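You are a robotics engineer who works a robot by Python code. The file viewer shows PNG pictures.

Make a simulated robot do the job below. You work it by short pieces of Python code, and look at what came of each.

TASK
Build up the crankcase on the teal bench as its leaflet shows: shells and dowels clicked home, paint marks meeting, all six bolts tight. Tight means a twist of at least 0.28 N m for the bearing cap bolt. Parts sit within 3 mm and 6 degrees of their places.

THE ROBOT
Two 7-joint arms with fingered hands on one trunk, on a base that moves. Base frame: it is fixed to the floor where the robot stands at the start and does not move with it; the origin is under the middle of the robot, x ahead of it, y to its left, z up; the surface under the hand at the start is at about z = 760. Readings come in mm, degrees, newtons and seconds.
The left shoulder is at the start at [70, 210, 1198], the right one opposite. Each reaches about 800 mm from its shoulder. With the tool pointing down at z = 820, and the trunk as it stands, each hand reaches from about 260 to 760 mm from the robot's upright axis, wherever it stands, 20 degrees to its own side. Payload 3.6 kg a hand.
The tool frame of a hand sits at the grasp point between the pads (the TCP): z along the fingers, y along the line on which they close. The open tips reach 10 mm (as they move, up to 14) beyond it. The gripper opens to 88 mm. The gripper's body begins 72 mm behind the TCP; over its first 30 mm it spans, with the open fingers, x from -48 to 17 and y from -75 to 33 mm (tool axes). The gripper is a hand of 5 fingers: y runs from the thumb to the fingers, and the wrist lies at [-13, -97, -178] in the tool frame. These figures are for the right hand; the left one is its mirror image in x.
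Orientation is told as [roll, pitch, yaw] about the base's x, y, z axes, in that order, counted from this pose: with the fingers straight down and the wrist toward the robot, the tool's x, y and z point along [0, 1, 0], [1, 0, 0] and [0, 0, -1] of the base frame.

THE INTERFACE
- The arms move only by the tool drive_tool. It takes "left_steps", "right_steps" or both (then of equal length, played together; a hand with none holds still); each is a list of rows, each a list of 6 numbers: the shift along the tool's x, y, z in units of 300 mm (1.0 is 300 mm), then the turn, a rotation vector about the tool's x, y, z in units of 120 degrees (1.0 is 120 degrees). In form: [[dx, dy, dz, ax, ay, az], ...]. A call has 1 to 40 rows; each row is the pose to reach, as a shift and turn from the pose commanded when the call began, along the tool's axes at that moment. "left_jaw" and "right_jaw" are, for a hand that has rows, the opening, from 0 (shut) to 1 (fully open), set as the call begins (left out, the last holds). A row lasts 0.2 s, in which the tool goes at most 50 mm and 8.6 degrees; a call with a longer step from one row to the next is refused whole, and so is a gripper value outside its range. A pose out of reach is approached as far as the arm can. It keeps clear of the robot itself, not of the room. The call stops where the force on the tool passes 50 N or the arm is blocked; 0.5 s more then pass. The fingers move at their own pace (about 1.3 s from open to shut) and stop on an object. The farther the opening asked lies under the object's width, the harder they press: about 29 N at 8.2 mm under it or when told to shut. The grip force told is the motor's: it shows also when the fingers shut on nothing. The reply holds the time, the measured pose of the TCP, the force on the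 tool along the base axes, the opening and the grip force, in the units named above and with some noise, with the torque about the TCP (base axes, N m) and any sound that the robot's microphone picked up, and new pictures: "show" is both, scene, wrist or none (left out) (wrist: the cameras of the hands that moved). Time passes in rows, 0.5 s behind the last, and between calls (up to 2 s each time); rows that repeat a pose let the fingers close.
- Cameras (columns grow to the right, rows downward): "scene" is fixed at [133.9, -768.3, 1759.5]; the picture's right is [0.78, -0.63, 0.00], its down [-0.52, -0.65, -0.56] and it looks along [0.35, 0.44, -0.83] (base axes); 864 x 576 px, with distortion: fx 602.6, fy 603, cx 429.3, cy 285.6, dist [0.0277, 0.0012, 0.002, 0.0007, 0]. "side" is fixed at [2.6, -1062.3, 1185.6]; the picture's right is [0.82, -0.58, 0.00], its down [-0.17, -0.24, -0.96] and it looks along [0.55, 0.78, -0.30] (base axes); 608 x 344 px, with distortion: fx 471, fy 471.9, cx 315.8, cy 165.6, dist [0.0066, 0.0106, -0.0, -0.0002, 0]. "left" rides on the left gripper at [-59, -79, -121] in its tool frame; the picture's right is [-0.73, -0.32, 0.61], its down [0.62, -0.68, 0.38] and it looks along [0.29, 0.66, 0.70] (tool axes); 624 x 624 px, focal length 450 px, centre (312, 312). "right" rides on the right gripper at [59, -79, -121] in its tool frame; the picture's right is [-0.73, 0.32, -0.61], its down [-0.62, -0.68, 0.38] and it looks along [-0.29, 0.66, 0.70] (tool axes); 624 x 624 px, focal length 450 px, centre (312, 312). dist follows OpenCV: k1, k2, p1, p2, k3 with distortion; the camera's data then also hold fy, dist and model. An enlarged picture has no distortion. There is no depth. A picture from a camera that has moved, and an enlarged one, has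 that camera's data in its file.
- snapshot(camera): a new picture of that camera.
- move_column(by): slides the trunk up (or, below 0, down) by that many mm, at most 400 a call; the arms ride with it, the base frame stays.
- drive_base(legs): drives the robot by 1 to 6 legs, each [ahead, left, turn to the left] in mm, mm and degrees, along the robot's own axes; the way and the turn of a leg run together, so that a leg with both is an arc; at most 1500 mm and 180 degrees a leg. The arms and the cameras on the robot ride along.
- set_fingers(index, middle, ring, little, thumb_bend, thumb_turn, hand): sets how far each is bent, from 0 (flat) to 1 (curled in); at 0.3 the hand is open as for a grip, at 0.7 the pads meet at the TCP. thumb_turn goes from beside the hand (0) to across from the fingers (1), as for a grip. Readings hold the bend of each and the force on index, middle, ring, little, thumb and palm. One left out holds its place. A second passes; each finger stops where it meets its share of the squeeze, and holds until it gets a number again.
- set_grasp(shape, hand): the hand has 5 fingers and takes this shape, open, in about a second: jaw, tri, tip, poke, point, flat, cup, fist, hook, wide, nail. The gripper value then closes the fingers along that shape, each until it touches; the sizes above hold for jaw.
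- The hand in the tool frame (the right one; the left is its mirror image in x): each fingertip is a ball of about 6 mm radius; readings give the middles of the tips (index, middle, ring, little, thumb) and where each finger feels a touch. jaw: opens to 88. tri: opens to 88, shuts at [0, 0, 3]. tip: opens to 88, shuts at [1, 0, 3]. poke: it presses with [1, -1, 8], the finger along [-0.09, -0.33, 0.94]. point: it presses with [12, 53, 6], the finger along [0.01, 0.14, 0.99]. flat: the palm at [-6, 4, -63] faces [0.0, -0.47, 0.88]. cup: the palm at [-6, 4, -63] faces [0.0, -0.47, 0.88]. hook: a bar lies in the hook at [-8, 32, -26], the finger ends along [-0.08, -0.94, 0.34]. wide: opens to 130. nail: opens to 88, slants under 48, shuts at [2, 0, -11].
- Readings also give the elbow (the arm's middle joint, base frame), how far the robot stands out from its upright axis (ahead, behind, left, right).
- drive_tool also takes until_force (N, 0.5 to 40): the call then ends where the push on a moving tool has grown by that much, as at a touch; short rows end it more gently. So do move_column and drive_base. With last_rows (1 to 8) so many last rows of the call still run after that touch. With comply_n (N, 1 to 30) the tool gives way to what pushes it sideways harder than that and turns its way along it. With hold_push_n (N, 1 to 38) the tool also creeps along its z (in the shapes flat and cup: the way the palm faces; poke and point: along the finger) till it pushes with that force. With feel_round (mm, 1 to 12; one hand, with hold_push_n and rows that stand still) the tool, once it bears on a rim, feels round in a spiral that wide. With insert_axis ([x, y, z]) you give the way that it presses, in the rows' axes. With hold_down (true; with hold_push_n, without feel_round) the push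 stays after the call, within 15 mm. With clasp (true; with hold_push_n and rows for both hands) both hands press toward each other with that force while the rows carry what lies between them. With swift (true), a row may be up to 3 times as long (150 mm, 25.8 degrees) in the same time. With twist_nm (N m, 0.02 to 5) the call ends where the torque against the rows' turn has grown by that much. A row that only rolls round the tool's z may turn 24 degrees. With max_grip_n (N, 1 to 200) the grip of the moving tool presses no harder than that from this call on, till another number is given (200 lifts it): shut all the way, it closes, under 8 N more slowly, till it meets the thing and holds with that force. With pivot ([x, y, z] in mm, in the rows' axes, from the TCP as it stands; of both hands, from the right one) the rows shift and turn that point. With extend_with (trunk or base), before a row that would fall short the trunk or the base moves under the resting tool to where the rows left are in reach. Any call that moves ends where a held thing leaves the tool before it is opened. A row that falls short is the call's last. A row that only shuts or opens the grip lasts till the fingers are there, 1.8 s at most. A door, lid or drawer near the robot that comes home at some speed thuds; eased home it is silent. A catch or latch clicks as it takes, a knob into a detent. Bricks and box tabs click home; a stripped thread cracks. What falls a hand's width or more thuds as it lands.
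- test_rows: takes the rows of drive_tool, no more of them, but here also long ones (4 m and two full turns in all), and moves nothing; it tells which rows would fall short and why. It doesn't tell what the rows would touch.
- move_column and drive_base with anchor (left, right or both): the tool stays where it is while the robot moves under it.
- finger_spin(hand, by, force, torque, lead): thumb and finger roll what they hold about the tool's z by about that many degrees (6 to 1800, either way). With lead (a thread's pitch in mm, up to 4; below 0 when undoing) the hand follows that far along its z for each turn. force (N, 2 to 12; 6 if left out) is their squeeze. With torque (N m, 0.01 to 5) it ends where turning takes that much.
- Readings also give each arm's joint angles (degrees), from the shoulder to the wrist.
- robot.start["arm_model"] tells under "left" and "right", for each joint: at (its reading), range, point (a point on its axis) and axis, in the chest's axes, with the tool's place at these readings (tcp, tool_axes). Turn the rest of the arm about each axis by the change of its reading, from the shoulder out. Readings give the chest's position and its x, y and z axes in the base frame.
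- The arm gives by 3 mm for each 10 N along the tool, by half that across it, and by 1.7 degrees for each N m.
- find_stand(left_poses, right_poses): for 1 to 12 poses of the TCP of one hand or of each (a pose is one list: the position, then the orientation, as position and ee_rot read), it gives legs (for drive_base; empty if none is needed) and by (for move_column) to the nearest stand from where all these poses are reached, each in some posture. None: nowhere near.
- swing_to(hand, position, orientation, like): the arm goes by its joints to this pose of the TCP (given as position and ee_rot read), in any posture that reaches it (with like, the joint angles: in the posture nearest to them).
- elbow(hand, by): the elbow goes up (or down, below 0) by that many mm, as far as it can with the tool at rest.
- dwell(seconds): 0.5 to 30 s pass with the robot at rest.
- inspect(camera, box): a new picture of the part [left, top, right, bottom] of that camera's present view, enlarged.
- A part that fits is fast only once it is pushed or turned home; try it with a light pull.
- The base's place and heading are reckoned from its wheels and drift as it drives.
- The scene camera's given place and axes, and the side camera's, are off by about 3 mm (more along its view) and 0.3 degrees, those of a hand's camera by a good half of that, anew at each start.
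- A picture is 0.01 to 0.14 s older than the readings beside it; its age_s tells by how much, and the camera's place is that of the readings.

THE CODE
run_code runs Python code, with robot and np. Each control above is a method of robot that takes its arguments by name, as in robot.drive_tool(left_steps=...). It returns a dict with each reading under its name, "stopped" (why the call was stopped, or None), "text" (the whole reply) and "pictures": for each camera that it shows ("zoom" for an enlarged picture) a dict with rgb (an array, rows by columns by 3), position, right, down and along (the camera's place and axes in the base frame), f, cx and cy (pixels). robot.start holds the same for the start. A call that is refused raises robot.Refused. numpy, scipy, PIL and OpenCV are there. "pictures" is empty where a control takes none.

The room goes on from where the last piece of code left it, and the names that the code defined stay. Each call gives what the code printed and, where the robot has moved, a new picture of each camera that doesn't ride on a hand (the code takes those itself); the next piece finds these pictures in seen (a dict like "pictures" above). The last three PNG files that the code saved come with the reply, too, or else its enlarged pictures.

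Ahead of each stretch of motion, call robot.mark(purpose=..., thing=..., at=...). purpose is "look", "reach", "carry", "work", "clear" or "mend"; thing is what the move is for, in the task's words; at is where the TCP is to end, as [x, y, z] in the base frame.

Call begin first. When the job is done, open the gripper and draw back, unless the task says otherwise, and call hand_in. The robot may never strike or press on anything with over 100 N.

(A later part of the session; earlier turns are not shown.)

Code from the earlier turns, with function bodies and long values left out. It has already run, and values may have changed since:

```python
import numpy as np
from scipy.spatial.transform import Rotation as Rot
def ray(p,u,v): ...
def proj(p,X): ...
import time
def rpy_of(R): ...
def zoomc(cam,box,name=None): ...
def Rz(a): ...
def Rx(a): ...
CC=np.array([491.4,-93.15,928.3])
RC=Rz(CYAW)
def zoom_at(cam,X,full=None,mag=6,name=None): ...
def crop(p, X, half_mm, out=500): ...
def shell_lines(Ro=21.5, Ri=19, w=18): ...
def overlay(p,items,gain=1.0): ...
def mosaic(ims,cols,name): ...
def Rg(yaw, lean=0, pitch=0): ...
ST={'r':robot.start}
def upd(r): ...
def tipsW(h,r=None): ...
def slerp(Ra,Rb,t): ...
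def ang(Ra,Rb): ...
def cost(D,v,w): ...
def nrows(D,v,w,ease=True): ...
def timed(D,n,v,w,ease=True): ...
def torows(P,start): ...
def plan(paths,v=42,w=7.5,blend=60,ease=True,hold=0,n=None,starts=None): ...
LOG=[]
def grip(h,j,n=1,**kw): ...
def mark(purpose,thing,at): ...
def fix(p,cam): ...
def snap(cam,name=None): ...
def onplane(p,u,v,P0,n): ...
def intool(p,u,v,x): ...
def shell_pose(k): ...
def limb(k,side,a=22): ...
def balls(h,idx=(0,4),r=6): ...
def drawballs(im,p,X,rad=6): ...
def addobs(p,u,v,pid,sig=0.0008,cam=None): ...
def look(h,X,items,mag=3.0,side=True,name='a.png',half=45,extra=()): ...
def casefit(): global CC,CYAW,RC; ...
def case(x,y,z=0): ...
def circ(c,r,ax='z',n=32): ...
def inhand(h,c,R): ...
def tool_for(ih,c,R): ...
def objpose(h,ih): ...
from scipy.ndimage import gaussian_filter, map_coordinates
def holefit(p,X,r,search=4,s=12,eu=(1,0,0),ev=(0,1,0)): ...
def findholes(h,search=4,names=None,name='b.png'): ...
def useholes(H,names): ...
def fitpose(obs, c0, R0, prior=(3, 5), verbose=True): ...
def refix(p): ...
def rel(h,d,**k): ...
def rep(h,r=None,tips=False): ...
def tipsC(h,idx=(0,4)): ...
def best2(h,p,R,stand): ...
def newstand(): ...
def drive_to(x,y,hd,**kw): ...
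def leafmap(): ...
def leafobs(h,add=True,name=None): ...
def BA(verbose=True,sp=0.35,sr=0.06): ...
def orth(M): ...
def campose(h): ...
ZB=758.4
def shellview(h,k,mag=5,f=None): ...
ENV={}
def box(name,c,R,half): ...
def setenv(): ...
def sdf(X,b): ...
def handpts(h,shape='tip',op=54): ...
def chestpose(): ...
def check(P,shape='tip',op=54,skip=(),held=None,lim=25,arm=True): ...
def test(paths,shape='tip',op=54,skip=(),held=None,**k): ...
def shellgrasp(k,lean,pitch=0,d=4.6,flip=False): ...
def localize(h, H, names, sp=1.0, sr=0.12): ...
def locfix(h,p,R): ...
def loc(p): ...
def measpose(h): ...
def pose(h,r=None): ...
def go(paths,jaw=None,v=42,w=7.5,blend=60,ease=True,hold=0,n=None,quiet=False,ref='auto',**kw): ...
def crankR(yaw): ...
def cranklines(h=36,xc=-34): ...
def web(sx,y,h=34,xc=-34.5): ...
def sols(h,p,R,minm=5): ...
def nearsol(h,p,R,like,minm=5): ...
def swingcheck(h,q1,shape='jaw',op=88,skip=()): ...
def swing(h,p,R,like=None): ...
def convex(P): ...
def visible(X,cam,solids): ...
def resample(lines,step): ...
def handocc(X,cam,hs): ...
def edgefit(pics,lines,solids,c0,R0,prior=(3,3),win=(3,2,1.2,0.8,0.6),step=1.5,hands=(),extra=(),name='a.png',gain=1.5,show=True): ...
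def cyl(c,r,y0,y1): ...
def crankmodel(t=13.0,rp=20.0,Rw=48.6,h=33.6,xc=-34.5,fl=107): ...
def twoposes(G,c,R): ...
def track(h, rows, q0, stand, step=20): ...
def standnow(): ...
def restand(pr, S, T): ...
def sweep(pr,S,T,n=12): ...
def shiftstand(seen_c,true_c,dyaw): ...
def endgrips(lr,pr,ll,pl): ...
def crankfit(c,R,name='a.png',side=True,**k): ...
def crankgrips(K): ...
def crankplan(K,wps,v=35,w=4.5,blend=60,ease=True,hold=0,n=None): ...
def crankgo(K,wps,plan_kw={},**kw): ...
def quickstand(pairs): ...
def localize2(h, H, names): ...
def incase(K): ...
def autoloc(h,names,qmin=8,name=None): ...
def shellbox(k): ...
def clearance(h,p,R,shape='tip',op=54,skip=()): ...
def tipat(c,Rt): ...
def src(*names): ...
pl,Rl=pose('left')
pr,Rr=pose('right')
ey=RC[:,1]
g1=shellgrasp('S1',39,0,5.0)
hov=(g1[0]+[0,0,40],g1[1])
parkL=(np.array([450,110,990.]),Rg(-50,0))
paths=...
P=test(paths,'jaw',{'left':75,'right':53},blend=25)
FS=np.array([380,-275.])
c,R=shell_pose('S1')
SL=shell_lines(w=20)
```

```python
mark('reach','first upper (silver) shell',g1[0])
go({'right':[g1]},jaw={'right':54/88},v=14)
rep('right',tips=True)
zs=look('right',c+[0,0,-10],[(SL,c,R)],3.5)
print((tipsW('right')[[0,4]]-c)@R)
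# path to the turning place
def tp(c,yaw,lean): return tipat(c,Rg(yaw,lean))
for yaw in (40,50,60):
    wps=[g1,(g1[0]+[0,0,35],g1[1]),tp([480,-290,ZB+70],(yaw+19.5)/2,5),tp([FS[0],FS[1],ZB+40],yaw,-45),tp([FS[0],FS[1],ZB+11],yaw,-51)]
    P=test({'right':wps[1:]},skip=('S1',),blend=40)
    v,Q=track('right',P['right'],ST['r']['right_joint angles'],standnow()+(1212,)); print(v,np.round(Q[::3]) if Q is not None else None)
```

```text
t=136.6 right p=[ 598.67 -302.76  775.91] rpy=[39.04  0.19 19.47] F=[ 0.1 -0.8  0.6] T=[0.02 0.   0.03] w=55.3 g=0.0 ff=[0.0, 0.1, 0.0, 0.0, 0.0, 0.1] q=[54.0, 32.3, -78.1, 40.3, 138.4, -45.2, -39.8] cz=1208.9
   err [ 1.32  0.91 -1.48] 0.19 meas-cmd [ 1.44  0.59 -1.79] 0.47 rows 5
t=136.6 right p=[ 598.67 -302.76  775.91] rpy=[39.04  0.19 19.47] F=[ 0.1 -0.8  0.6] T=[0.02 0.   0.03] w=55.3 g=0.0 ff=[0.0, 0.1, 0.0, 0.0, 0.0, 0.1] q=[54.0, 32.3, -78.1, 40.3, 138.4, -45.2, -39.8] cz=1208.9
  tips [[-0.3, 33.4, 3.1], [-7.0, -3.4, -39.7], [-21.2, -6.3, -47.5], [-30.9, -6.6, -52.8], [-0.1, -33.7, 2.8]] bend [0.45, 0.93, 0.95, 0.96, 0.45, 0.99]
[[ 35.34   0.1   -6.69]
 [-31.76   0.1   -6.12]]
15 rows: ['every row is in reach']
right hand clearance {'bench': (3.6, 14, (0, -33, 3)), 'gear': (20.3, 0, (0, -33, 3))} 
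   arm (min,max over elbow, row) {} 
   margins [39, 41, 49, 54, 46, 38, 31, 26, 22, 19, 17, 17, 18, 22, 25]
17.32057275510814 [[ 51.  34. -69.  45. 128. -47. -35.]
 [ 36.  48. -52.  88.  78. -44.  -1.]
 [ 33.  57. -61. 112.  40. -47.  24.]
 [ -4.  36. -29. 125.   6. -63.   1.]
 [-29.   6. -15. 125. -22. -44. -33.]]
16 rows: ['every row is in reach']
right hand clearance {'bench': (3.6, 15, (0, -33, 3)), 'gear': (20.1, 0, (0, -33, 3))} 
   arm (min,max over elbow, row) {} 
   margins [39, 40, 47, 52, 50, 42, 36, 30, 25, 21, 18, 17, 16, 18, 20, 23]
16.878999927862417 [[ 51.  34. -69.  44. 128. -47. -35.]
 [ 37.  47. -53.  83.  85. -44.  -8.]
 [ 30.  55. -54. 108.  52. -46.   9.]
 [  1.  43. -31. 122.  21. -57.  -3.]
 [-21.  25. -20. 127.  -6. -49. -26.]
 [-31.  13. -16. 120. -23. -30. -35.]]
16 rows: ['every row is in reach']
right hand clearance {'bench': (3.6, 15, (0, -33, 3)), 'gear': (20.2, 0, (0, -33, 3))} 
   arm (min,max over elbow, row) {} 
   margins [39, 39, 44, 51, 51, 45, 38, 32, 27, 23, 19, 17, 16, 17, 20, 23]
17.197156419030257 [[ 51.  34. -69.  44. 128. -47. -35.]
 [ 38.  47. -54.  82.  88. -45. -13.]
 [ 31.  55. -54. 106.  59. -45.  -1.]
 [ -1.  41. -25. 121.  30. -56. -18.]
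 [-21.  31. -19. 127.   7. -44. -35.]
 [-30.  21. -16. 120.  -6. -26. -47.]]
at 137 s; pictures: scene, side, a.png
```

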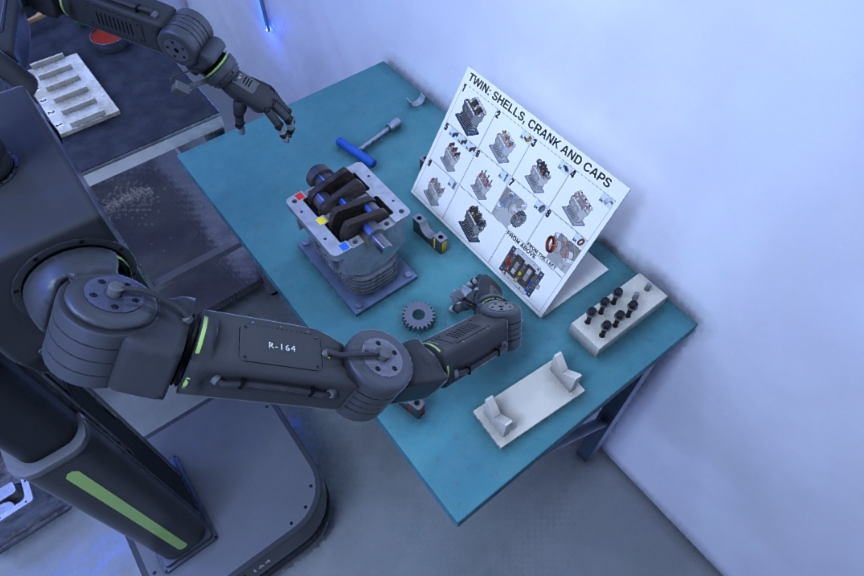

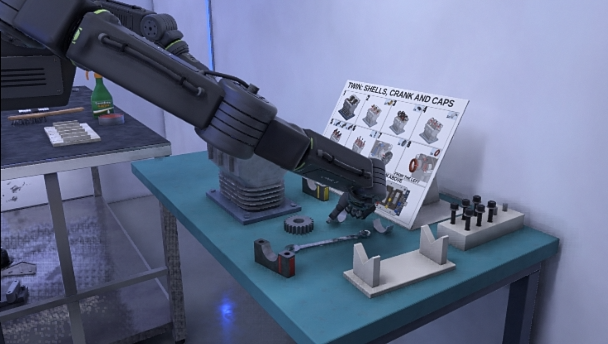

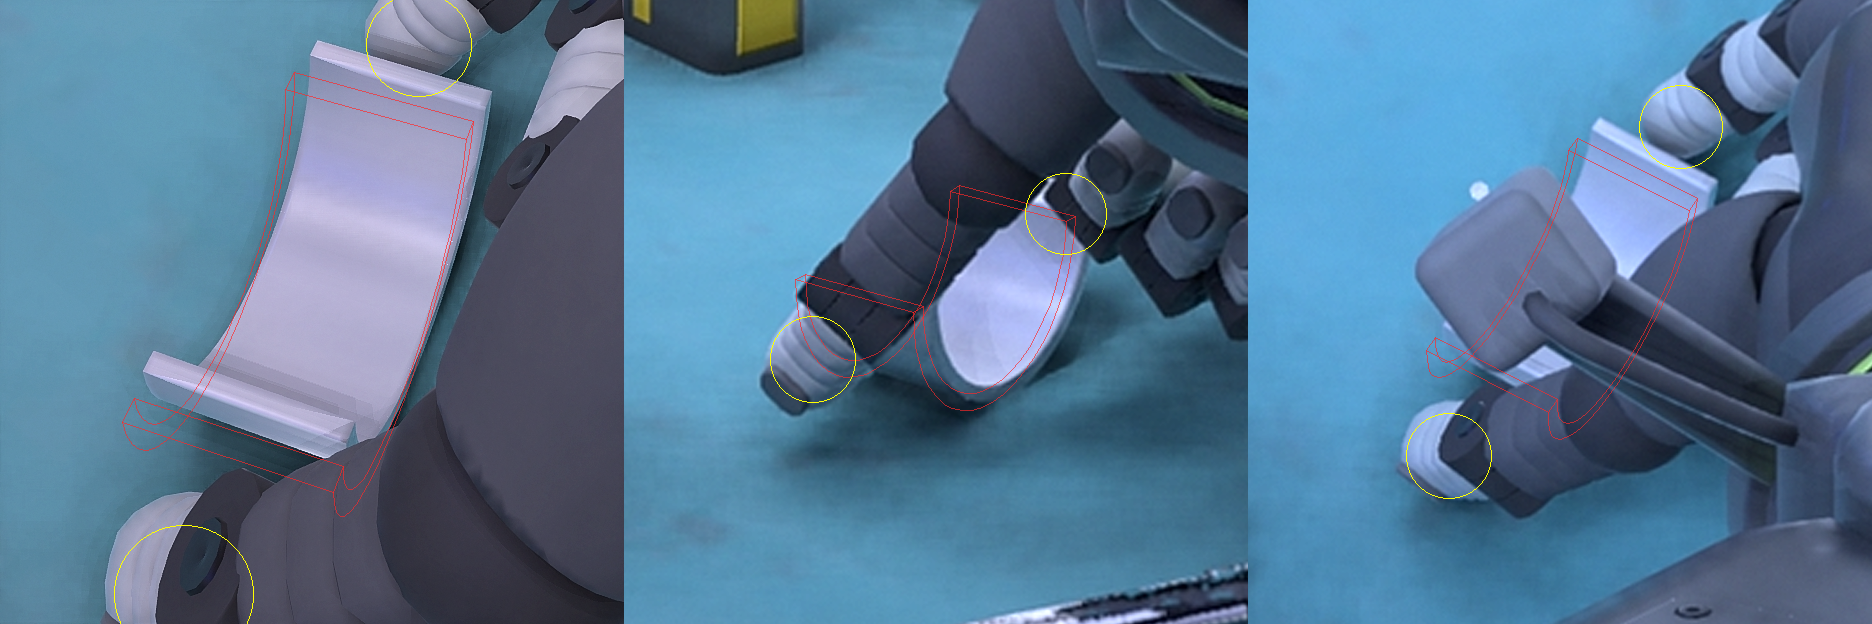

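```python
def shell_solids(w=20,n=12):
    S=[]; t=np.radians(np.linspace(180,360,n+1))
    for a,b in zip(t[:-1],t[1:]):
        S.append(convex(np.array([[r*np.cos(u),y,r*np.sin(u)] for r in(19.25,21.3) for u in(a,b) for y in(-w/2+0.15,w/2-0.15)])))
    return S
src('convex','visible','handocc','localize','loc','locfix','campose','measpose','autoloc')
SS=shell_solids()
def shellpics(h,X,cams=('side','scene'),mag=3.5):
    f=snap(h); out=[zoom_at(h,X,f,mag)]
    for cam in cams: out.append(crop(zoom_at(cam,X),X,45,624))
    return out
pics=shellpics('right',c+[0,0,-10])
c1,R1=edgefit(pics,SL,SS,c+R@[3.5,0,0],R,prior=(3,3),win=(2.5,1.5,1.0,0.7,0.5),hands=('right',))
print((c1-c)@R,(tipsW('right')[[0,4]]-c1)@R1)
```

```text
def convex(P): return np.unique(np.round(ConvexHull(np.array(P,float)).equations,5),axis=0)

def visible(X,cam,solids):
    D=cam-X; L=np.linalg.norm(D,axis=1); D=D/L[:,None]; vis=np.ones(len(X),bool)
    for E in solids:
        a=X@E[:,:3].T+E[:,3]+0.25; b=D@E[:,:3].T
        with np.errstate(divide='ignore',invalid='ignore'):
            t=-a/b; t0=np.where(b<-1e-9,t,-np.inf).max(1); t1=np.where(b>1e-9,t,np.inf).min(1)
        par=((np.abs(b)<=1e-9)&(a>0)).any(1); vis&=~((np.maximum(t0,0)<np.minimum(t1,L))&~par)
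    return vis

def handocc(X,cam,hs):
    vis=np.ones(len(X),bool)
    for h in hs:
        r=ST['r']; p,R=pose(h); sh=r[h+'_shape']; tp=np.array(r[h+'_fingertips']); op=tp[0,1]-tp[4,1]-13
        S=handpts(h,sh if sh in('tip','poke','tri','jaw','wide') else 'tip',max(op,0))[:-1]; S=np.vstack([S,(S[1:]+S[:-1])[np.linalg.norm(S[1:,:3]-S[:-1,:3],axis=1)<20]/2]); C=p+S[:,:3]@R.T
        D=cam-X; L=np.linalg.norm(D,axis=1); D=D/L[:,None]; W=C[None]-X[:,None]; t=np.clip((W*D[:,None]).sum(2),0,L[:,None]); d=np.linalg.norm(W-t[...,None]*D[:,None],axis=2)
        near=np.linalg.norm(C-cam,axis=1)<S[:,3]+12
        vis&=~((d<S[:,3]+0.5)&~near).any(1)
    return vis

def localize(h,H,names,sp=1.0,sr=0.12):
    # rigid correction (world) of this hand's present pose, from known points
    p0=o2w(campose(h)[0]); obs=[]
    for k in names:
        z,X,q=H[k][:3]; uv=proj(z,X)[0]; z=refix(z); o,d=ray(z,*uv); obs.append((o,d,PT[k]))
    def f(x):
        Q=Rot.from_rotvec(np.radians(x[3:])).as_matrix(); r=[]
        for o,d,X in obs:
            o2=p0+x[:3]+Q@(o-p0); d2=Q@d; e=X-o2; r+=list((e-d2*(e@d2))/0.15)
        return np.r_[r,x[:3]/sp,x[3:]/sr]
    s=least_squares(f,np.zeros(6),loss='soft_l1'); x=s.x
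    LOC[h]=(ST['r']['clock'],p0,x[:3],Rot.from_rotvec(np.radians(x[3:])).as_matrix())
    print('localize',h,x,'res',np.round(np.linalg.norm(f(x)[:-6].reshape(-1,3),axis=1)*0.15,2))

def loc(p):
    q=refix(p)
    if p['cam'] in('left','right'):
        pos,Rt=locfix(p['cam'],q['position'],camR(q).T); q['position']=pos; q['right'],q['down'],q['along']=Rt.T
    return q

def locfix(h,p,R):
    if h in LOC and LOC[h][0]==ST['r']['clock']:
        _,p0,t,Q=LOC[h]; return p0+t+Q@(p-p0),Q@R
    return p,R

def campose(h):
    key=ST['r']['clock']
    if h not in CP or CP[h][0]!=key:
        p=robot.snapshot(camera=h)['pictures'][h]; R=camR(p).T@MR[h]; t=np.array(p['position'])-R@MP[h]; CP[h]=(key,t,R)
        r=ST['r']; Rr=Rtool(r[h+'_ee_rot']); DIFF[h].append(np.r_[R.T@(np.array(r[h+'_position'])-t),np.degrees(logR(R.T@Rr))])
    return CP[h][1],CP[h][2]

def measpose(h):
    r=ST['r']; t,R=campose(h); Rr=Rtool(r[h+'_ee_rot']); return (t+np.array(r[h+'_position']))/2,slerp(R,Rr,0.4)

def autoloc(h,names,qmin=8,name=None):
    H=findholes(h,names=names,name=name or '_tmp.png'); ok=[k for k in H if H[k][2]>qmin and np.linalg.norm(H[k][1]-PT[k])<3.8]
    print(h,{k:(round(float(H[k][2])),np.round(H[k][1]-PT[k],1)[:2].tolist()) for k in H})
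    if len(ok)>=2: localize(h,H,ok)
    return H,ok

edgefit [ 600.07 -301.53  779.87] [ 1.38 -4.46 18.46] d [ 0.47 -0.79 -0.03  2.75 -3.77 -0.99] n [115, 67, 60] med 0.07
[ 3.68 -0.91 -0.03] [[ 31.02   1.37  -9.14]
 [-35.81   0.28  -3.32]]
at 137 s; pictures: a.png
```

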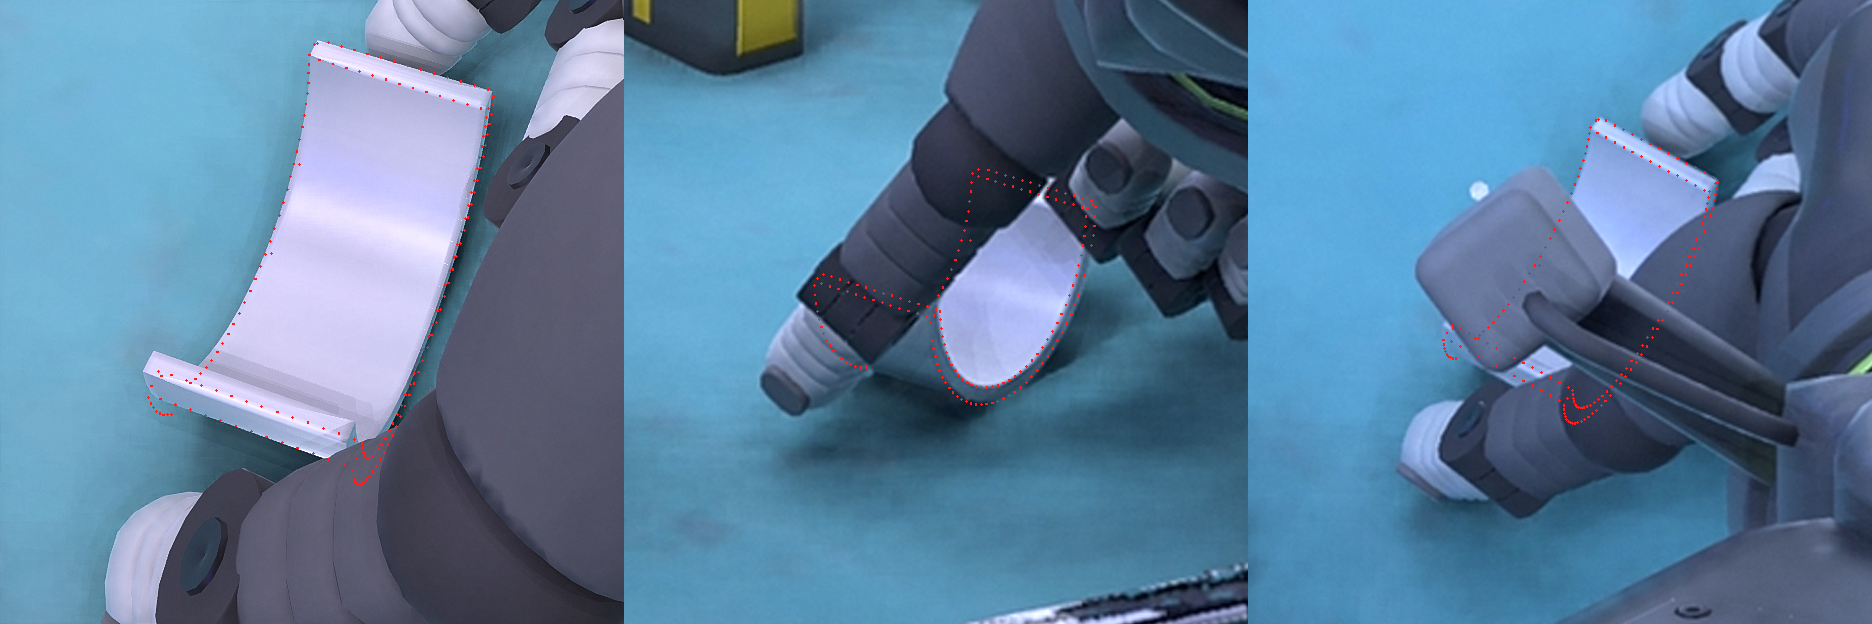

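```python
import re
for i,t in enumerate(LOG):
    for h in('left','right'):
        m=re.search(h+r'_gripper_width[^\n]*',t); g=re.search(h+r'_finger_force[^\n]*',t); tp_=re.search(h+r'_fingertips[^\n]*',t); b=re.search(h+r'_bend[^\n]*',t); sh=re.search(h+r'_shape[^\n]*',t)
        if m and g and float(re.findall(r'[-\d.]+',g.group(0))[0])>2 and i<45: print(i,m.group(0),g.group(0),tp_.group(0)[:200] if tp_ else '',b.group(0) if b else '')
print(LOG[-1])
X=tipsW('right')[4]+[0,-5,8]
a=crop(zoom_at('side',X),X,35,624); b=crop(zoom_at('scene',X),X,35,624); f=snap('right'); d=zoom_at('right',X,f,2.5)
mosaic([np.clip(x['rgb']*1.8,0,255).astype(np.uint8) for x in(a,b,d)],3,'a.png')
```

```text
4 right_gripper_width: 36.5 right_finger_force: 5.7 right_fingertips: [[0.0, 21.9, 3.1], [-7.1, -2.9, -43.0], [-21.2, -5.5, -50.0], [-29.4, -6.4, -54.0], [0.4, -28.0, 2.6]] right_bend: [0.55, 0.96, 0.97, 0.98, 0.53, 1.0]
5 right_gripper_width: 36.5 right_finger_force: 5.9 right_fingertips: [[0.0, 21.9, 3.1], [-7.2, -0.7, -50.0], [-20.4, -4.8, -54.8], [-31.2, -4.8, -59.5], [0.6, -27.7, 3.2]] right_bend: [0.55, 1.0, 1.0, 1.0, 0.53, 1.0]
6 right_gripper_width: 36.5 right_finger_force: 5.8 right_fingertips: [[0.0, 21.9, 3.1], [-7.2, -0.7, -50.0], [-20.4, -4.8, -54.8], [-31.2, -4.8, -59.5], [0.6, -27.7, 3.2]] right_bend: [0.55, 1.0, 1.0, 1.0, 0.53, 1.0]
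10 right_gripper_width: 19.8 right_finger_force: 5.5 right_fingertips: [[-0.3, 15.3, 3.7], [-7.4, -3.3, -39.8], [-20.9, -6.3, -46.0], [-29.9, -6.5, -51.7], [1.6, -14.8, 3.0]] right_bend: [0.61, 0.93, 0.95, 0.96, 0.62, 1.0]
20 left_gripper_width: 35.0 left_finger_force: 5.4 left_fingertips: [[0.2, 21.4, 3.9], [7.4, -3.5, -44.9], [21.1, -5.5, -50.7], [29.8, -6.7, -55.3], [0.3, -27.4, 3.1]] left_bend: [0.54, 0.97, 0.98, 0.99, 0.52, 1.0]
21 left_gripper_width: 35.7 left_finger_force: 4.8 left_fingertips: [[0.7, 22.0, 3.1], [6.9, -2.3, -48.3], [20.5, -5.3, -52.8], [30.5, -5.2, -57.6], [-2.1, -27.2, 2.8]] left_bend: [0.55, 0.99, 1.0, 1.0, 0.53, 0.99]
22 left_gripper_width: 36.4 left_finger_force: 4.9 left_fingertips: [[-0.2, 22.4, 2.9], [6.9, -2.3, -48.3], [20.5, -5.3, -52.8], [30.5, -5.2, -57.6], [-1.1, -26.8, 2.4]] left_bend: [0.55, 0.99, 1.0, 1.0, 0.53, 1.0]
28 left_gripper_width: 36.3 left_finger_force: 5.1 left_fingertips: [[-0.2, 25.4, 3.7], [7.6, -2.5, -45.3], [20.9, -5.8, -51.1], [30.3, -7.0, -55.5], [0.0, -25.2, 2.8]] left_bend: [0.52, 0.97, 0.98, 0.99, 0.53, 1.0]
29 left_gripper_width: 36.1 left_finger_force: 5.1 left_fingertips: [[0.3, 24.0, 3.5], [7.0, -2.8, -47.8], [21.1, -4.8, -53.8], [30.3, -5.8, -58.3], [0.0, -25.2, 2.8]] left_bend: [0.53, 1.0, 1.0, 1.0, 0.53, 1.0]
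30 left_gripper_width: 36.1 left_finger_force: 4.9 left_fingertips: [[0.3, 24.0, 3.5], [7.0, -2.8, -47.8], [21.1, -4.8, -53.8], [30.3, -5.8, -58.3], [0.0, -25.2, 2.8]] left_bend: [0.53, 1.0, 1.0, 1.0, 0.53, 1.0]
37 right_gripper_width: 43.0 right_finger_force: 29.1 right_fingertips: [[4.2, 26.0, 3.0], [-9.4, 26.8, 2.9], [-23.1, 27.1, -0.2], [-36.2, 25.9, -10.8], [-0.2, -31.2, 3.1]] right_bend: [0.51, 0.51, 0.51, 0.54, 0.49, 1.0]
43 left_gripper_width: 26.7 left_finger_force: 28.9 left_fingertips: [[-6.0, 27.8, 3.1], [9.4, 12.5, 2.3], [22.8, 17.5, -0.4], [36.5, 19.1, -10.6], [0.0, -18.1, 0.8]] left_bend: [0.49, 0.65, 0.6, 0.6, 0.57, 1.0]
43 right_gripper_width: 4.6 right_finger_force: 29.1 right_fingertips: [[5.0, 8.3, 3.7], [-8.5, -0.2, 1.2], [-23.0, 1.2, 0.6], [-35.6, 2.1, -9.5], [1.3, -6.1, 0.1]] right_bend: [0.69, 0.72, 0.71, 0.71, 0.65, 1.0]
44 left_gripper_width: 26.7 left_finger_force: 29.2 left_fingertips: [[-6.2, 31.9, 2.7], [10.4, 11.5, 0.9], [22.8, 17.5, -0.4], [36.5, 19.1, -10.6], [0.3, -16.9, 1.1]] left_bend: [0.48, 0.67, 0.6, 0.6, 0.58, 1.0]
44 right_gripper_width: 4.6 right_finger_force: 29.0 right_fingertips: [[5.7, 5.3, 1.9], [-9.1, 0.4, 2.5], [-23.0, 1.2, 0.6], [-35.6, 2.1, -9.5], [0.0, -6.3, -0.3]] right_bend: [0.71, 0.72, 0.71, 0.72, 0.65, 1.0]
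clock: 136.6
left_position: [447.5, 115.1, 990.5]
left_ee_rot: [-0.4, -0.4, -49.5]
left_force: [-0.1, 1.2, 0.4]
left_torque: [-0.01, 0.06, -0.01]
left_gripper_width: 75.0
left_finger_force: 0.1
left_shape: jaw
left_bend: [0.36, 0.35, 0.35, 0.36, 0.36, 0.98]
left_finger forces: [0.0, 0.0, 0.0, 0.0, 0.0, 0.0]
left_fingertips: [[-5.4, 43.9, 2.3], [8.8, 44.2, 2.4], [23.1, 44.7, 0.0], [36.1, 43.2, -13.3], [0.1, -45.4, 1.6]]
left_joint angles: [111.7, 74.3, -122.6, 127.4, 84.1, -40.0, 5.8]
left_elbow: [200.8, 408.0, 1234.4]
right_position: [600.3, -294.3, 775.3]
right_ee_rot: [39.1, 0.2, 20.0]
right_force: [0.1, -0.8, 0.6]
right_torque: [0.02, 0.0, 0.03]
right_gripper_width: 55.3
right_finger_force: 0.0
right_shape: tip
right_bend: [0.45, 0.93, 0.95, 0.96, 0.45, 0.99]
right_finger forces: [0.0, 0.1, 0.0, 0.0, 0.0, 0.1]
right_fingertips: [[-0.3, 33.4, 3.1], [-7.0, -3.4, -39.7], [-21.2, -6.3, -47.5], [-30.9, -6.6, -52.8], [-0.1, -33.7, 2.8]]
right_joint angles: [54.0, 32.3, -78.1, 40.3, 138.4, -45.2, -39.8]
right_elbow: [294.6, -440.8, 1051.5]
right joints allow a turn about the tool's z of: [100.0, -10.0]
trunk travel left (down, up): [-745.0, 195.0]
robot x, y, heading: [13.8, -83.6, -1.7]
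stands out: [653.0, 267.0, 571.0, 419.0]
chest position: [12.8, -84.7, 1208.9]
chest axes: [[0.9995, -0.0303, -0.0027], [0.0303, 0.9995, -0.0003], [0.0027, 0.0002, 1.0]]
at 137 s; pictures: a.png
```

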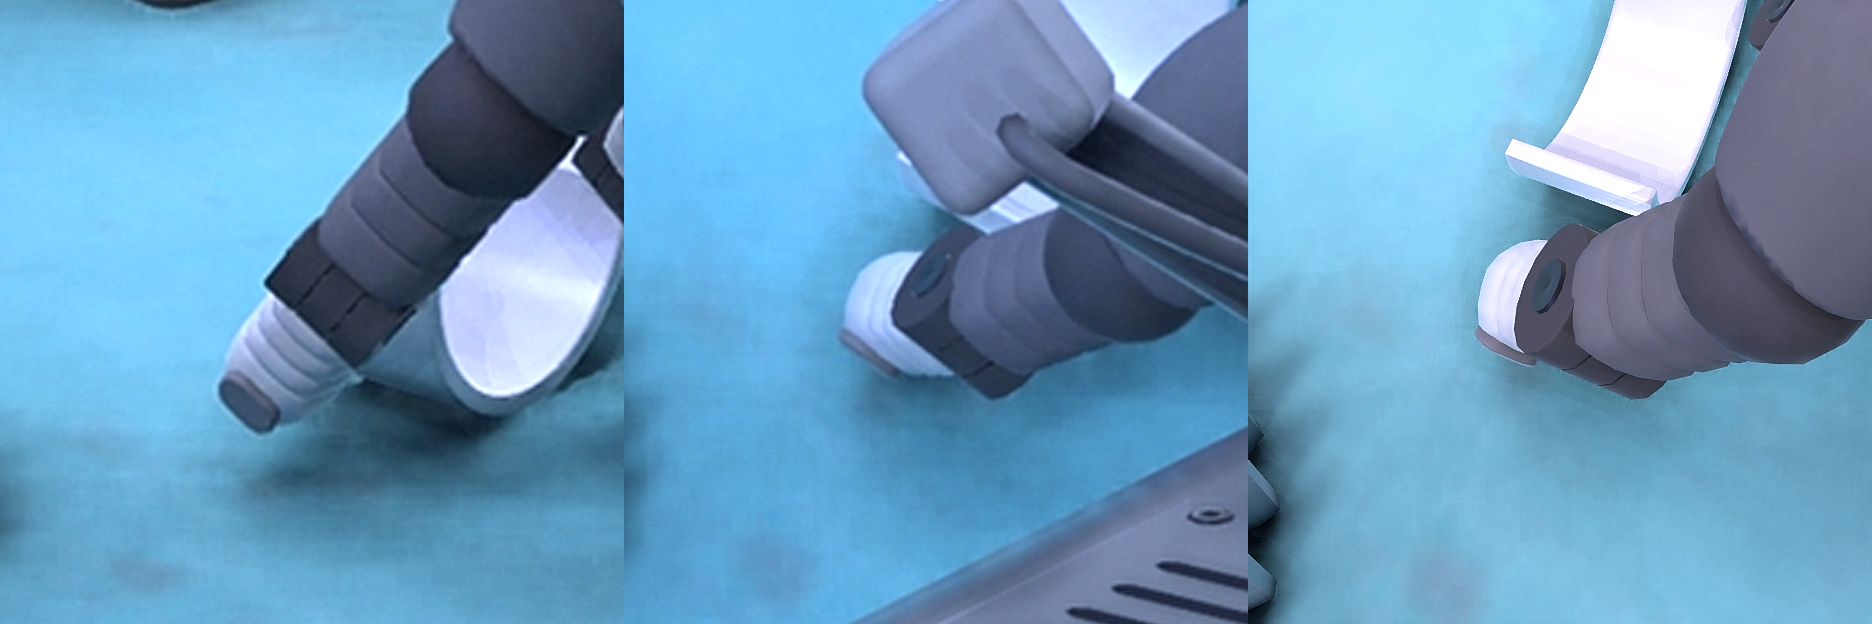

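```python
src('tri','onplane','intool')
pT,RT=pose('right')
def T_(X): return RT.T@(np.array(X)-pT)
def tri2(obs):
    A=np.zeros((3,3));b=np.zeros(3); L=[]
    for p,u,v in obs:
        o,d_=ray(p,u,v); M=np.eye(3)-np.outer(d_,d_); A+=M;b+=M@o; L.append((o,M))
    X=np.linalg.solve(A,b); return X,[round(float(np.linalg.norm(M@(X-o))),1) for o,M in L]
for nm,obs in {'disc':[(d,304,287),(b,308,275)],'nail':[(a,249,404),(b,246,353)],'joint':[(a,343,300),(b,345,310),(d,345,310)],'mcp':[(a,490,122),(b,495,275),(d,525,265)],'ball':[(a,275,372),(b,268,310),(d,280,302)]}.items():
    X,e=tri2(obs); print(nm,T_(X),e)
for m in([-21.5,-10,0],[-21.5,-5,0],[-21.5,0,0],[-21.5,10,0],[21.5,-10,0],[21.5,0,0]): print(m,T_(c1+R1@m))
X=tipsW('right')[0]+[0,-5,8]
b2=crop(zoom_at('scene',X),X,35,624); d2=zoom_at('right',X,f,2.5)
mosaic([np.clip(x['rgb']*1.5,0,255).astype(np.uint8) for x in(b2,d2)],2,'a.png')
```

```text
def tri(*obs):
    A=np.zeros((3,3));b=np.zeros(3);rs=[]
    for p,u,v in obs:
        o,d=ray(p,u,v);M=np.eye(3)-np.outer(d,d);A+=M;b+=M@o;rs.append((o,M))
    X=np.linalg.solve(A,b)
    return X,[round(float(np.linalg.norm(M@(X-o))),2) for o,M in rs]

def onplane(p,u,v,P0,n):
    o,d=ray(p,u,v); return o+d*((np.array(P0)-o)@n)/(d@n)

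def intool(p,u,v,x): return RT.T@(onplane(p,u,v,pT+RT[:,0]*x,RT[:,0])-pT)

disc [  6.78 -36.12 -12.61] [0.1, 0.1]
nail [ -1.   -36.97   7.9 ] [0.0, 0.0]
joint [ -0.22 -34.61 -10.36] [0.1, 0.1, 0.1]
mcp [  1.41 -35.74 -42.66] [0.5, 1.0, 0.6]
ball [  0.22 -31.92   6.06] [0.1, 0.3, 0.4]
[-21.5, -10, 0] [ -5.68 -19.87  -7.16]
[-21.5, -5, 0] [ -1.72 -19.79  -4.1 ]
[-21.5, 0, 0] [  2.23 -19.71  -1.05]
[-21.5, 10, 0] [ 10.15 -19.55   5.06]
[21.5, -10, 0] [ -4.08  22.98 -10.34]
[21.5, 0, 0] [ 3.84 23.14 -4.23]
at 137 s; pictures: a.png
```

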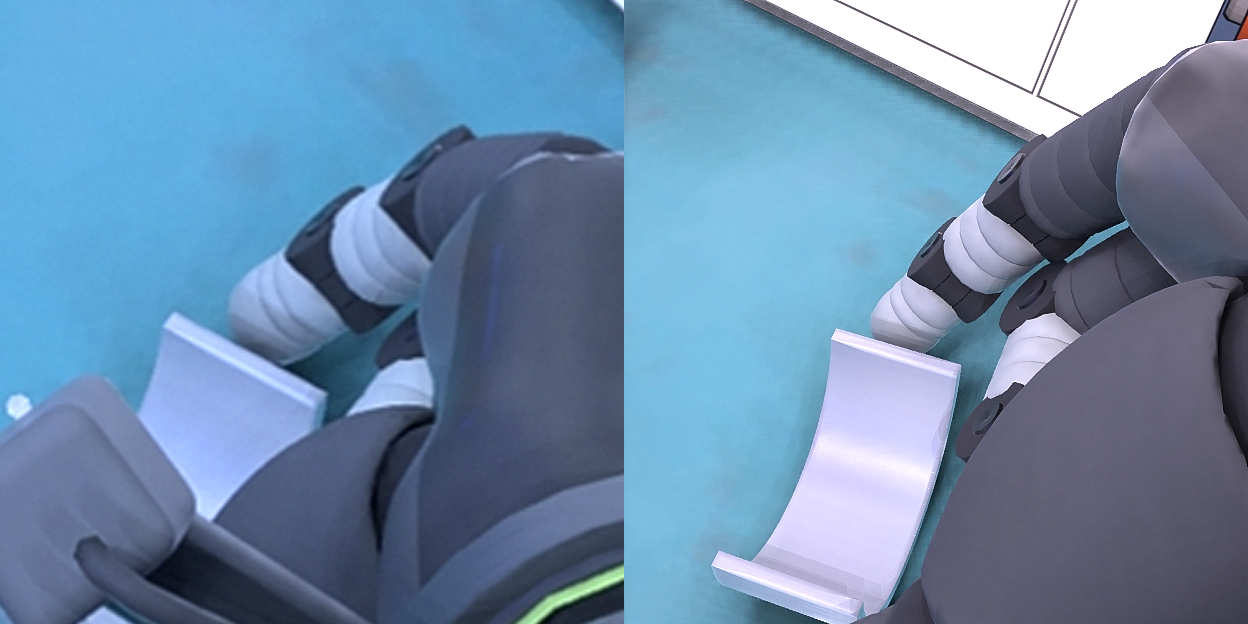

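```python
p,Rt=pose('right')
tg=tipat(c1+[0,0,-5.7],Rt)
print(tg[0]-p)
go({'right':[tg]},jaw={'right':0},n=1,hold=5,max_grip_n=6)
rep('right',tips=True)
pics=shellpics('right',c1+[0,0,-10])
c2,R2=edgefit(pics,SL,SS,c1,R1,prior=(3,3),win=(2.5,1.5,1.0,0.7,0.5),hands=('right',))
print((c2-c1)@R1,(tipsW('right')[[0,4]]-c2)@R2)
```

```text
[ 2.46 -0.53  0.74]
t=139.1 right p=[ 600.21 -303.14  777.99] rpy=[39.04  0.18 19.44] F=[ 0.2  0.5 -0.3] T=[ 0.   -0.02  0.  ] w=36.2 g=6.2 ff=[6.1, 0.0, 0.0, 0.0, 5.9, 0.0] q=[54.2, 31.8, -77.9, 39.3, 138.4, -45.8, -40.0] cz=1208.9
   err [-0.92  0.15  1.33] 0.03 meas-cmd [-0.29  0.58  0.61] 0.31 rows 6
t=139.1 right p=[ 600.21 -303.14  777.99] rpy=[39.04  0.18 19.44] F=[ 0.2  0.5 -0.3] T=[ 0.   -0.02  0.  ] w=36.2 g=6.2 ff=[6.1, 0.0, 0.0, 0.0, 5.9, 0.0] q=[54.2, 31.8, -77.9, 39.3, 138.4, -45.8, -40.0] cz=1208.9
  tips [[-0.5, 21.8, 2.9], [-7.7, -2.4, -47.0], [-20.6, -5.7, -51.7], [-29.8, -7.4, -56.5], [-0.1, -26.8, 1.7]] bend [0.55, 0.98, 0.99, 1.0, 0.53, 1.0]
edgefit [ 599.77 -300.67  780.17] [ 1.74 -0.3  20.49] d [-0.3   0.86  0.3  -1.05  4.05  2.05] n [81, 59, 33] med 0.14
[0.01 0.91 0.28] [[ 21.33  -1.58  -4.88]
 [-27.26  -1.09  -3.31]]
at 139 s; pictures: scene, side, a.png
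```

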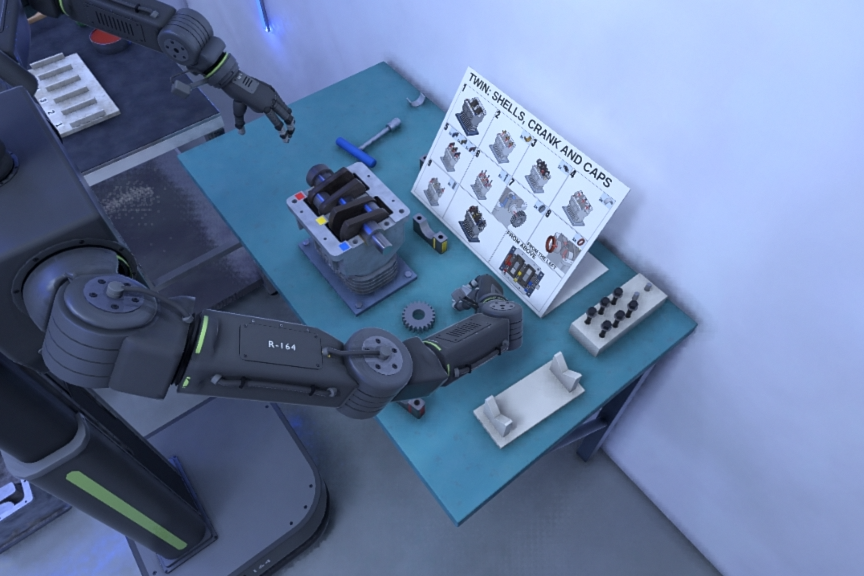

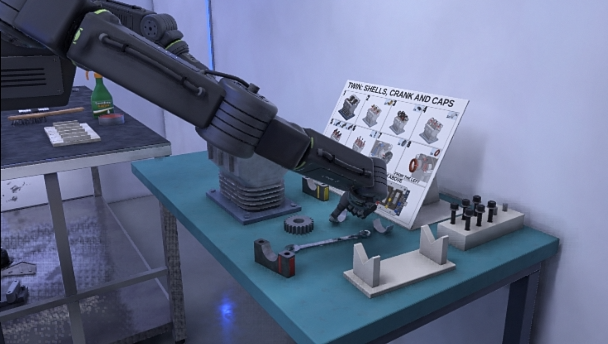

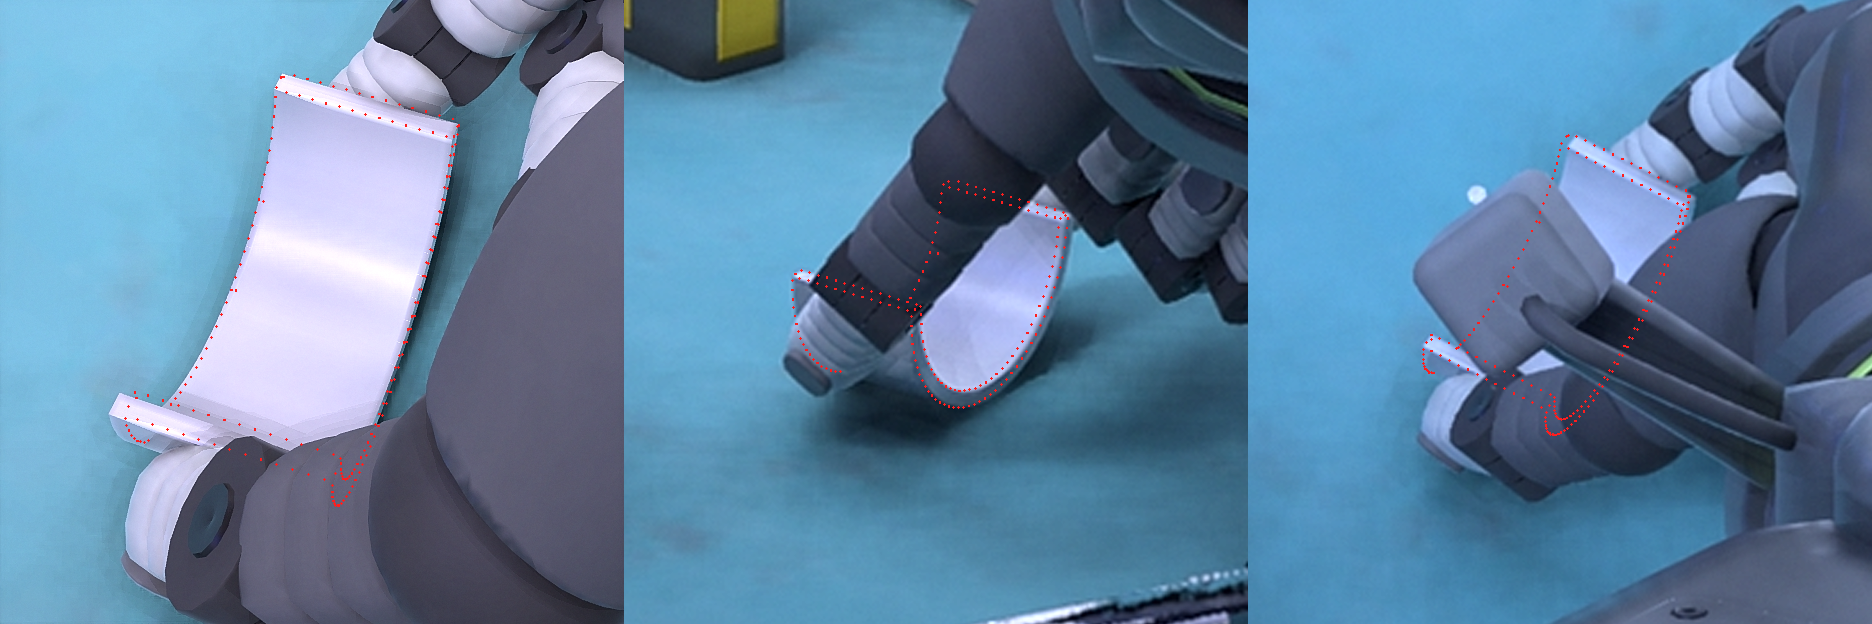

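```python
import io,contextlib
def quiet(f,*a,**k):
    with contextlib.redirect_stdout(io.StringIO()): return f(*a,**k)
def edgescore(pics,lines,solids,c,R,hands=(),extra=(),step=1.0):
    X,T=resample(lines,step); tot=0;n=0
    for p in pics:
        if '_G' not in p:
            I=gaussian_filter(np.log(p['rgb'].astype(float)+18),(1.3,1.3,0)); p['_G']=np.gradient(I,axis=(0,1))
        gy,gx=p['_G']; cam=np.array(p['position']); W=c+X@R.T; v=visible(X,R.T@(cam-c),solids)&handocc(W,cam,hands)
        for ec,eR,es in extra: v&=visible((W-ec)@eR,eR.T@(cam-ec),es)
        uv=proj(p,W); t2=proj(p,W+0.5*T@R.T)-uv; t2/=np.linalg.norm(t2,axis=1)[:,None]+1e-9; Hh,Ww=gx.shape[:2]
        v&=(uv[:,0]>2)&(uv[:,1]>2)&(uv[:,0]<Ww-3)&(uv[:,1]<Hh-3); uv=uv[v]; t2=t2[v]; g=0
        for ch in range(3): g=g+(map_coordinates(gx[...,ch],[uv[:,1],uv[:,0]],order=1)*-t2[:,1]+map_coordinates(gy[...,ch],[uv[:,1],uv[:,0]],order=1)*t2[:,0])**2
        tot+=np.minimum(np.sqrt(g),0.08).sum()/0.08; n+=len(uv)
    return tot/(n+10)
def multifit(pics,lines,solids,c0,R0,prior=(2.5,4),ns=8,sp=1.5,sr=3,hands=(),extra=(),name='a.png',win=(2.5,1.5,1.0,0.7,0.5),seed=0):
    rg=np.random.default_rng(seed); res=[]
    for i in range(ns):
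        c=c0+(rg.normal(size=3)*sp if i else 0); R=Rot.from_rotvec(np.radians(rg.normal(size=3)*sr if i else np.zeros(3))).as_matrix()@R0
        c,R=quiet(edgefit,pics,lines,solids,c,R,prior=prior,win=win,hands=hands,extra=extra,show=False)
        res.append((edgescore(pics,lines,solids,c,R,hands,extra),c,R))
    res.sort(key=lambda t:-t[0]); print('scores',[round(t[0],2) for t in res])
    for s,c,R in res[:3]: print('  ',round(s,3),c,Rot.from_matrix(R).as_euler('xyz',degrees=True))
    return edgefit(pics,lines,solids,res[0][1],res[0][2],prior=prior,win=win[-2:],hands=hands,extra=extra,name=name)
t0=time.time()
c2,R2=multifit(pics[:1],SL,SS,c2-R2@[1.5,0,0],R2,hands=('right',))
print(time.time()-t0,(tipsW('right')[[0,4]]-c2)@R2)
IH=inhand('right',c2,R2); print(IH[0],Rot.from_matrix(IH[1].T@(Rg(0,39).T)).as_euler('xyz',degrees=True))
```

```text
scores [np.float64(0.89), np.float64(0.89), np.float64(0.89), np.float64(0.89), np.float64(0.89), np.float64(0.78), np.float64(0.75), np.float64(0.57)]
   0.891 [ 598.6  -300.56  781.  ] [ 0.63 -0.39 18.68]
   0.89 [ 598.59 -300.57  781.03] [ 0.62 -0.35 18.69]
   0.89 [ 598.56 -300.62  781.11] [ 0.63 -0.3  18.7 ]
edgefit [ 598.55 -300.62  781.14] [ 0.64 -0.27 18.7 ] d [-0.05 -0.06  0.14 -0.03  0.12  0.03] n [109] med 0.05
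1.5544326305389404 [[ 22.51  -1.26  -5.88]
 [-26.07  -2.32  -4.31]]
[ 4.26 -0.73 -0.61] [-0.59  0.45  0.73]
at 139 s; pictures: a.png
```

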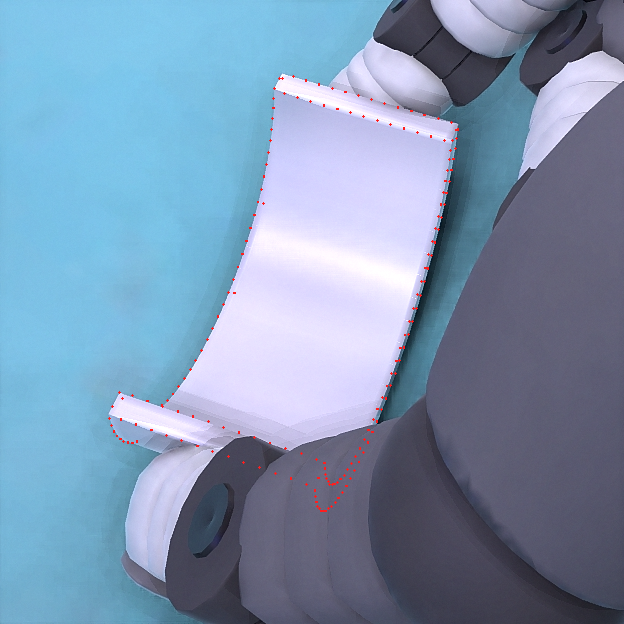

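```python
for nm,(u,v),x in (('midPIP',(406,302),-1.5),('midDIP',(366,415),-1.0),('idxPIP',(388,172),12),('idxDIP',(309,247),9)):
    print(nm,intool(d2,u,v,x))
print(T_(tri2([(d2,406,302),(b2,405,343)])[0]),T_(tri2([(d2,388,172),(b2,420,162)])[0]),T_(tri2([(d2,309,247),(b2,317,224)])[0]))
FY=52
Rside=Rz(FY)@Rx(-90)          # shell on its side
cside=np.array([FS[0],FS[1],ZB+10])
put=tool_for(IH,cside,Rside); print(put[0],rpy_of(put[1]))
p,Rt=pose('right')
wps=[(p+[0,0,32],Rt),tp([480,-290,ZB+70],(FY+19.5)/2,0),(put[0]+[8,0,35],slerp(put[1],Rg(FY,0),0.15)),(put[0]+[0,0,9],put[1])]
P=test({'right':wps},op=38,skip=('S1',),blend=40,v=32,w=6.5)
```

```text
midPIP [ -1.5   25.77 -25.91]
midDIP [ -1.     4.77 -26.23]
idxPIP [ 12.    35.97 -32.27]
idxDIP [  9.    35.58 -12.24]
[ -0.67  23.69 -27.71] [ 10.17  40.74 -28.56] [  8.53  37.05 -10.82]
[ 382.92 -276.34  771.35] [-51.6    0.73  51.55]
18 rows: ['every row is in reach']
right hand clearance {'bench': (12.6, 17, (0, 25, 3)), 'S2': (23.8, 0, (-38, 9, -33))} 
   arm (min,max over elbow, row) {} 
   margins [39, 39, 45, 52, 53, 49, 43, 37, 31, 27, 23, 20, 18, 17, 17, 18, 20, 22]
at 139 s; pictures: scene, side
```

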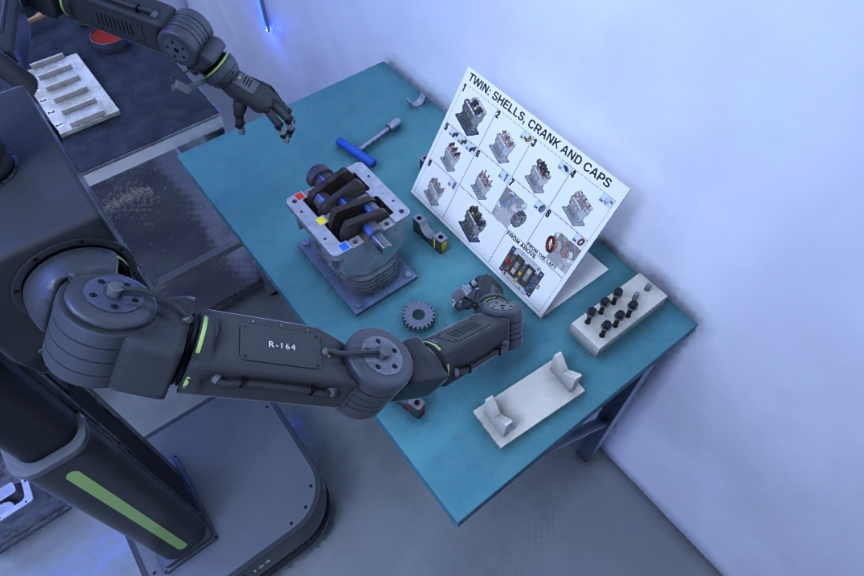

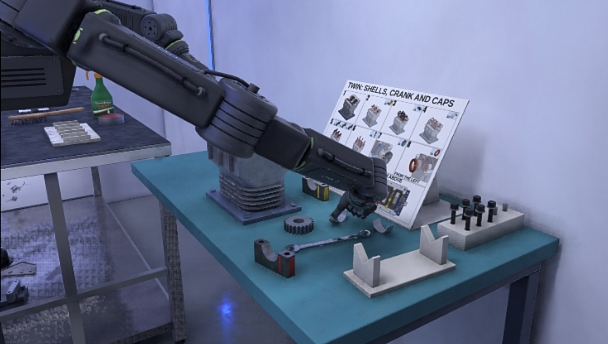

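```python
mark('carry','first upper (silver) shell',put[0])
ENV.pop('S1',None)
go({'right':wps},blend=40,v=32,w=6.0)
rep('right',tips=True)
c,R=objpose('right',IH)
pics=shellpics('right',c+R@[0,0,-10])
c2,R2=multifit(pics[:1],SL,SS,c,R,hands=('right',),name='b.png')
print((tipsW('right')[[0,4]]-c2)@R2)
mosaic([overlay(p,[(SL,c2,R2)],1.4) for p in pics],3,'a.png')
```

```text
t=144.2 right p=[ 383.44 -276.96  780.75] rpy=[-51.56   0.77  51.6 ] F=[ 0.9  0.3 -0.9] T=[-0.02  0.   -0.01] w=36.3 g=6.3 ff=[5.7, 0.1, 0.0, 0.1, 5.7, 0.0] q=[45.0, 50.4, -112.5, 121.8, -34.3, -73.7, 44.6] cz=1209.6
   err [ 0.51 -0.62  0.4 ] 0.08 meas-cmd [ 0.7  -0.84  0.54] 0.11 rows 19
t=144.2 right p=[ 383.44 -276.96  780.75] rpy=[-51.56   0.77  51.6 ] F=[ 0.9  0.3 -0.9] T=[-0.02  0.   -0.01] w=36.3 g=6.3 ff=[5.7, 0.1, 0.0, 0.1, 5.7, 0.0] q=[45.0, 50.4, -112.5, 121.8, -34.3, -73.7, 44.6] cz=1209.6
  tips [[-0.5, 21.8, 2.9], [-7.0, -2.1, -48.9], [-20.8, -4.0, -54.8], [-31.1, -5.2, -59.4], [1.8, -26.6, 3.0]] bend [0.55, 1.0, 1.0, 1.0, 0.53, 0.99]
scores [np.float64(0.64), np.float64(0.58), np.float64(0.56), np.float64(0.51), np.float64(0.5), np.float64(0.49), np.float64(0.37), np.float64(0.36)]
   0.644 [ 379.83 -275.42  776.45] [-86.87  -2.26  56.07]
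   0.582 [ 380.22 -275.08  778.64] [-82.02   3.09  54.43]
   0.558 [ 378.95 -274.24  779.09] [-82.14   3.98  50.66]
edgefit [ 379.95 -275.37  776.45] [-86.85  -2.15  56.04] d [ 0.12  0.05 -0.   -0.07  0.08 -0.03] n [104] med 0.05
[[ 22.23  -2.2   -7.93]
 [-25.96  -2.52  -2.81]]
at 144 s; pictures: scene, side, b.png, a.png
```

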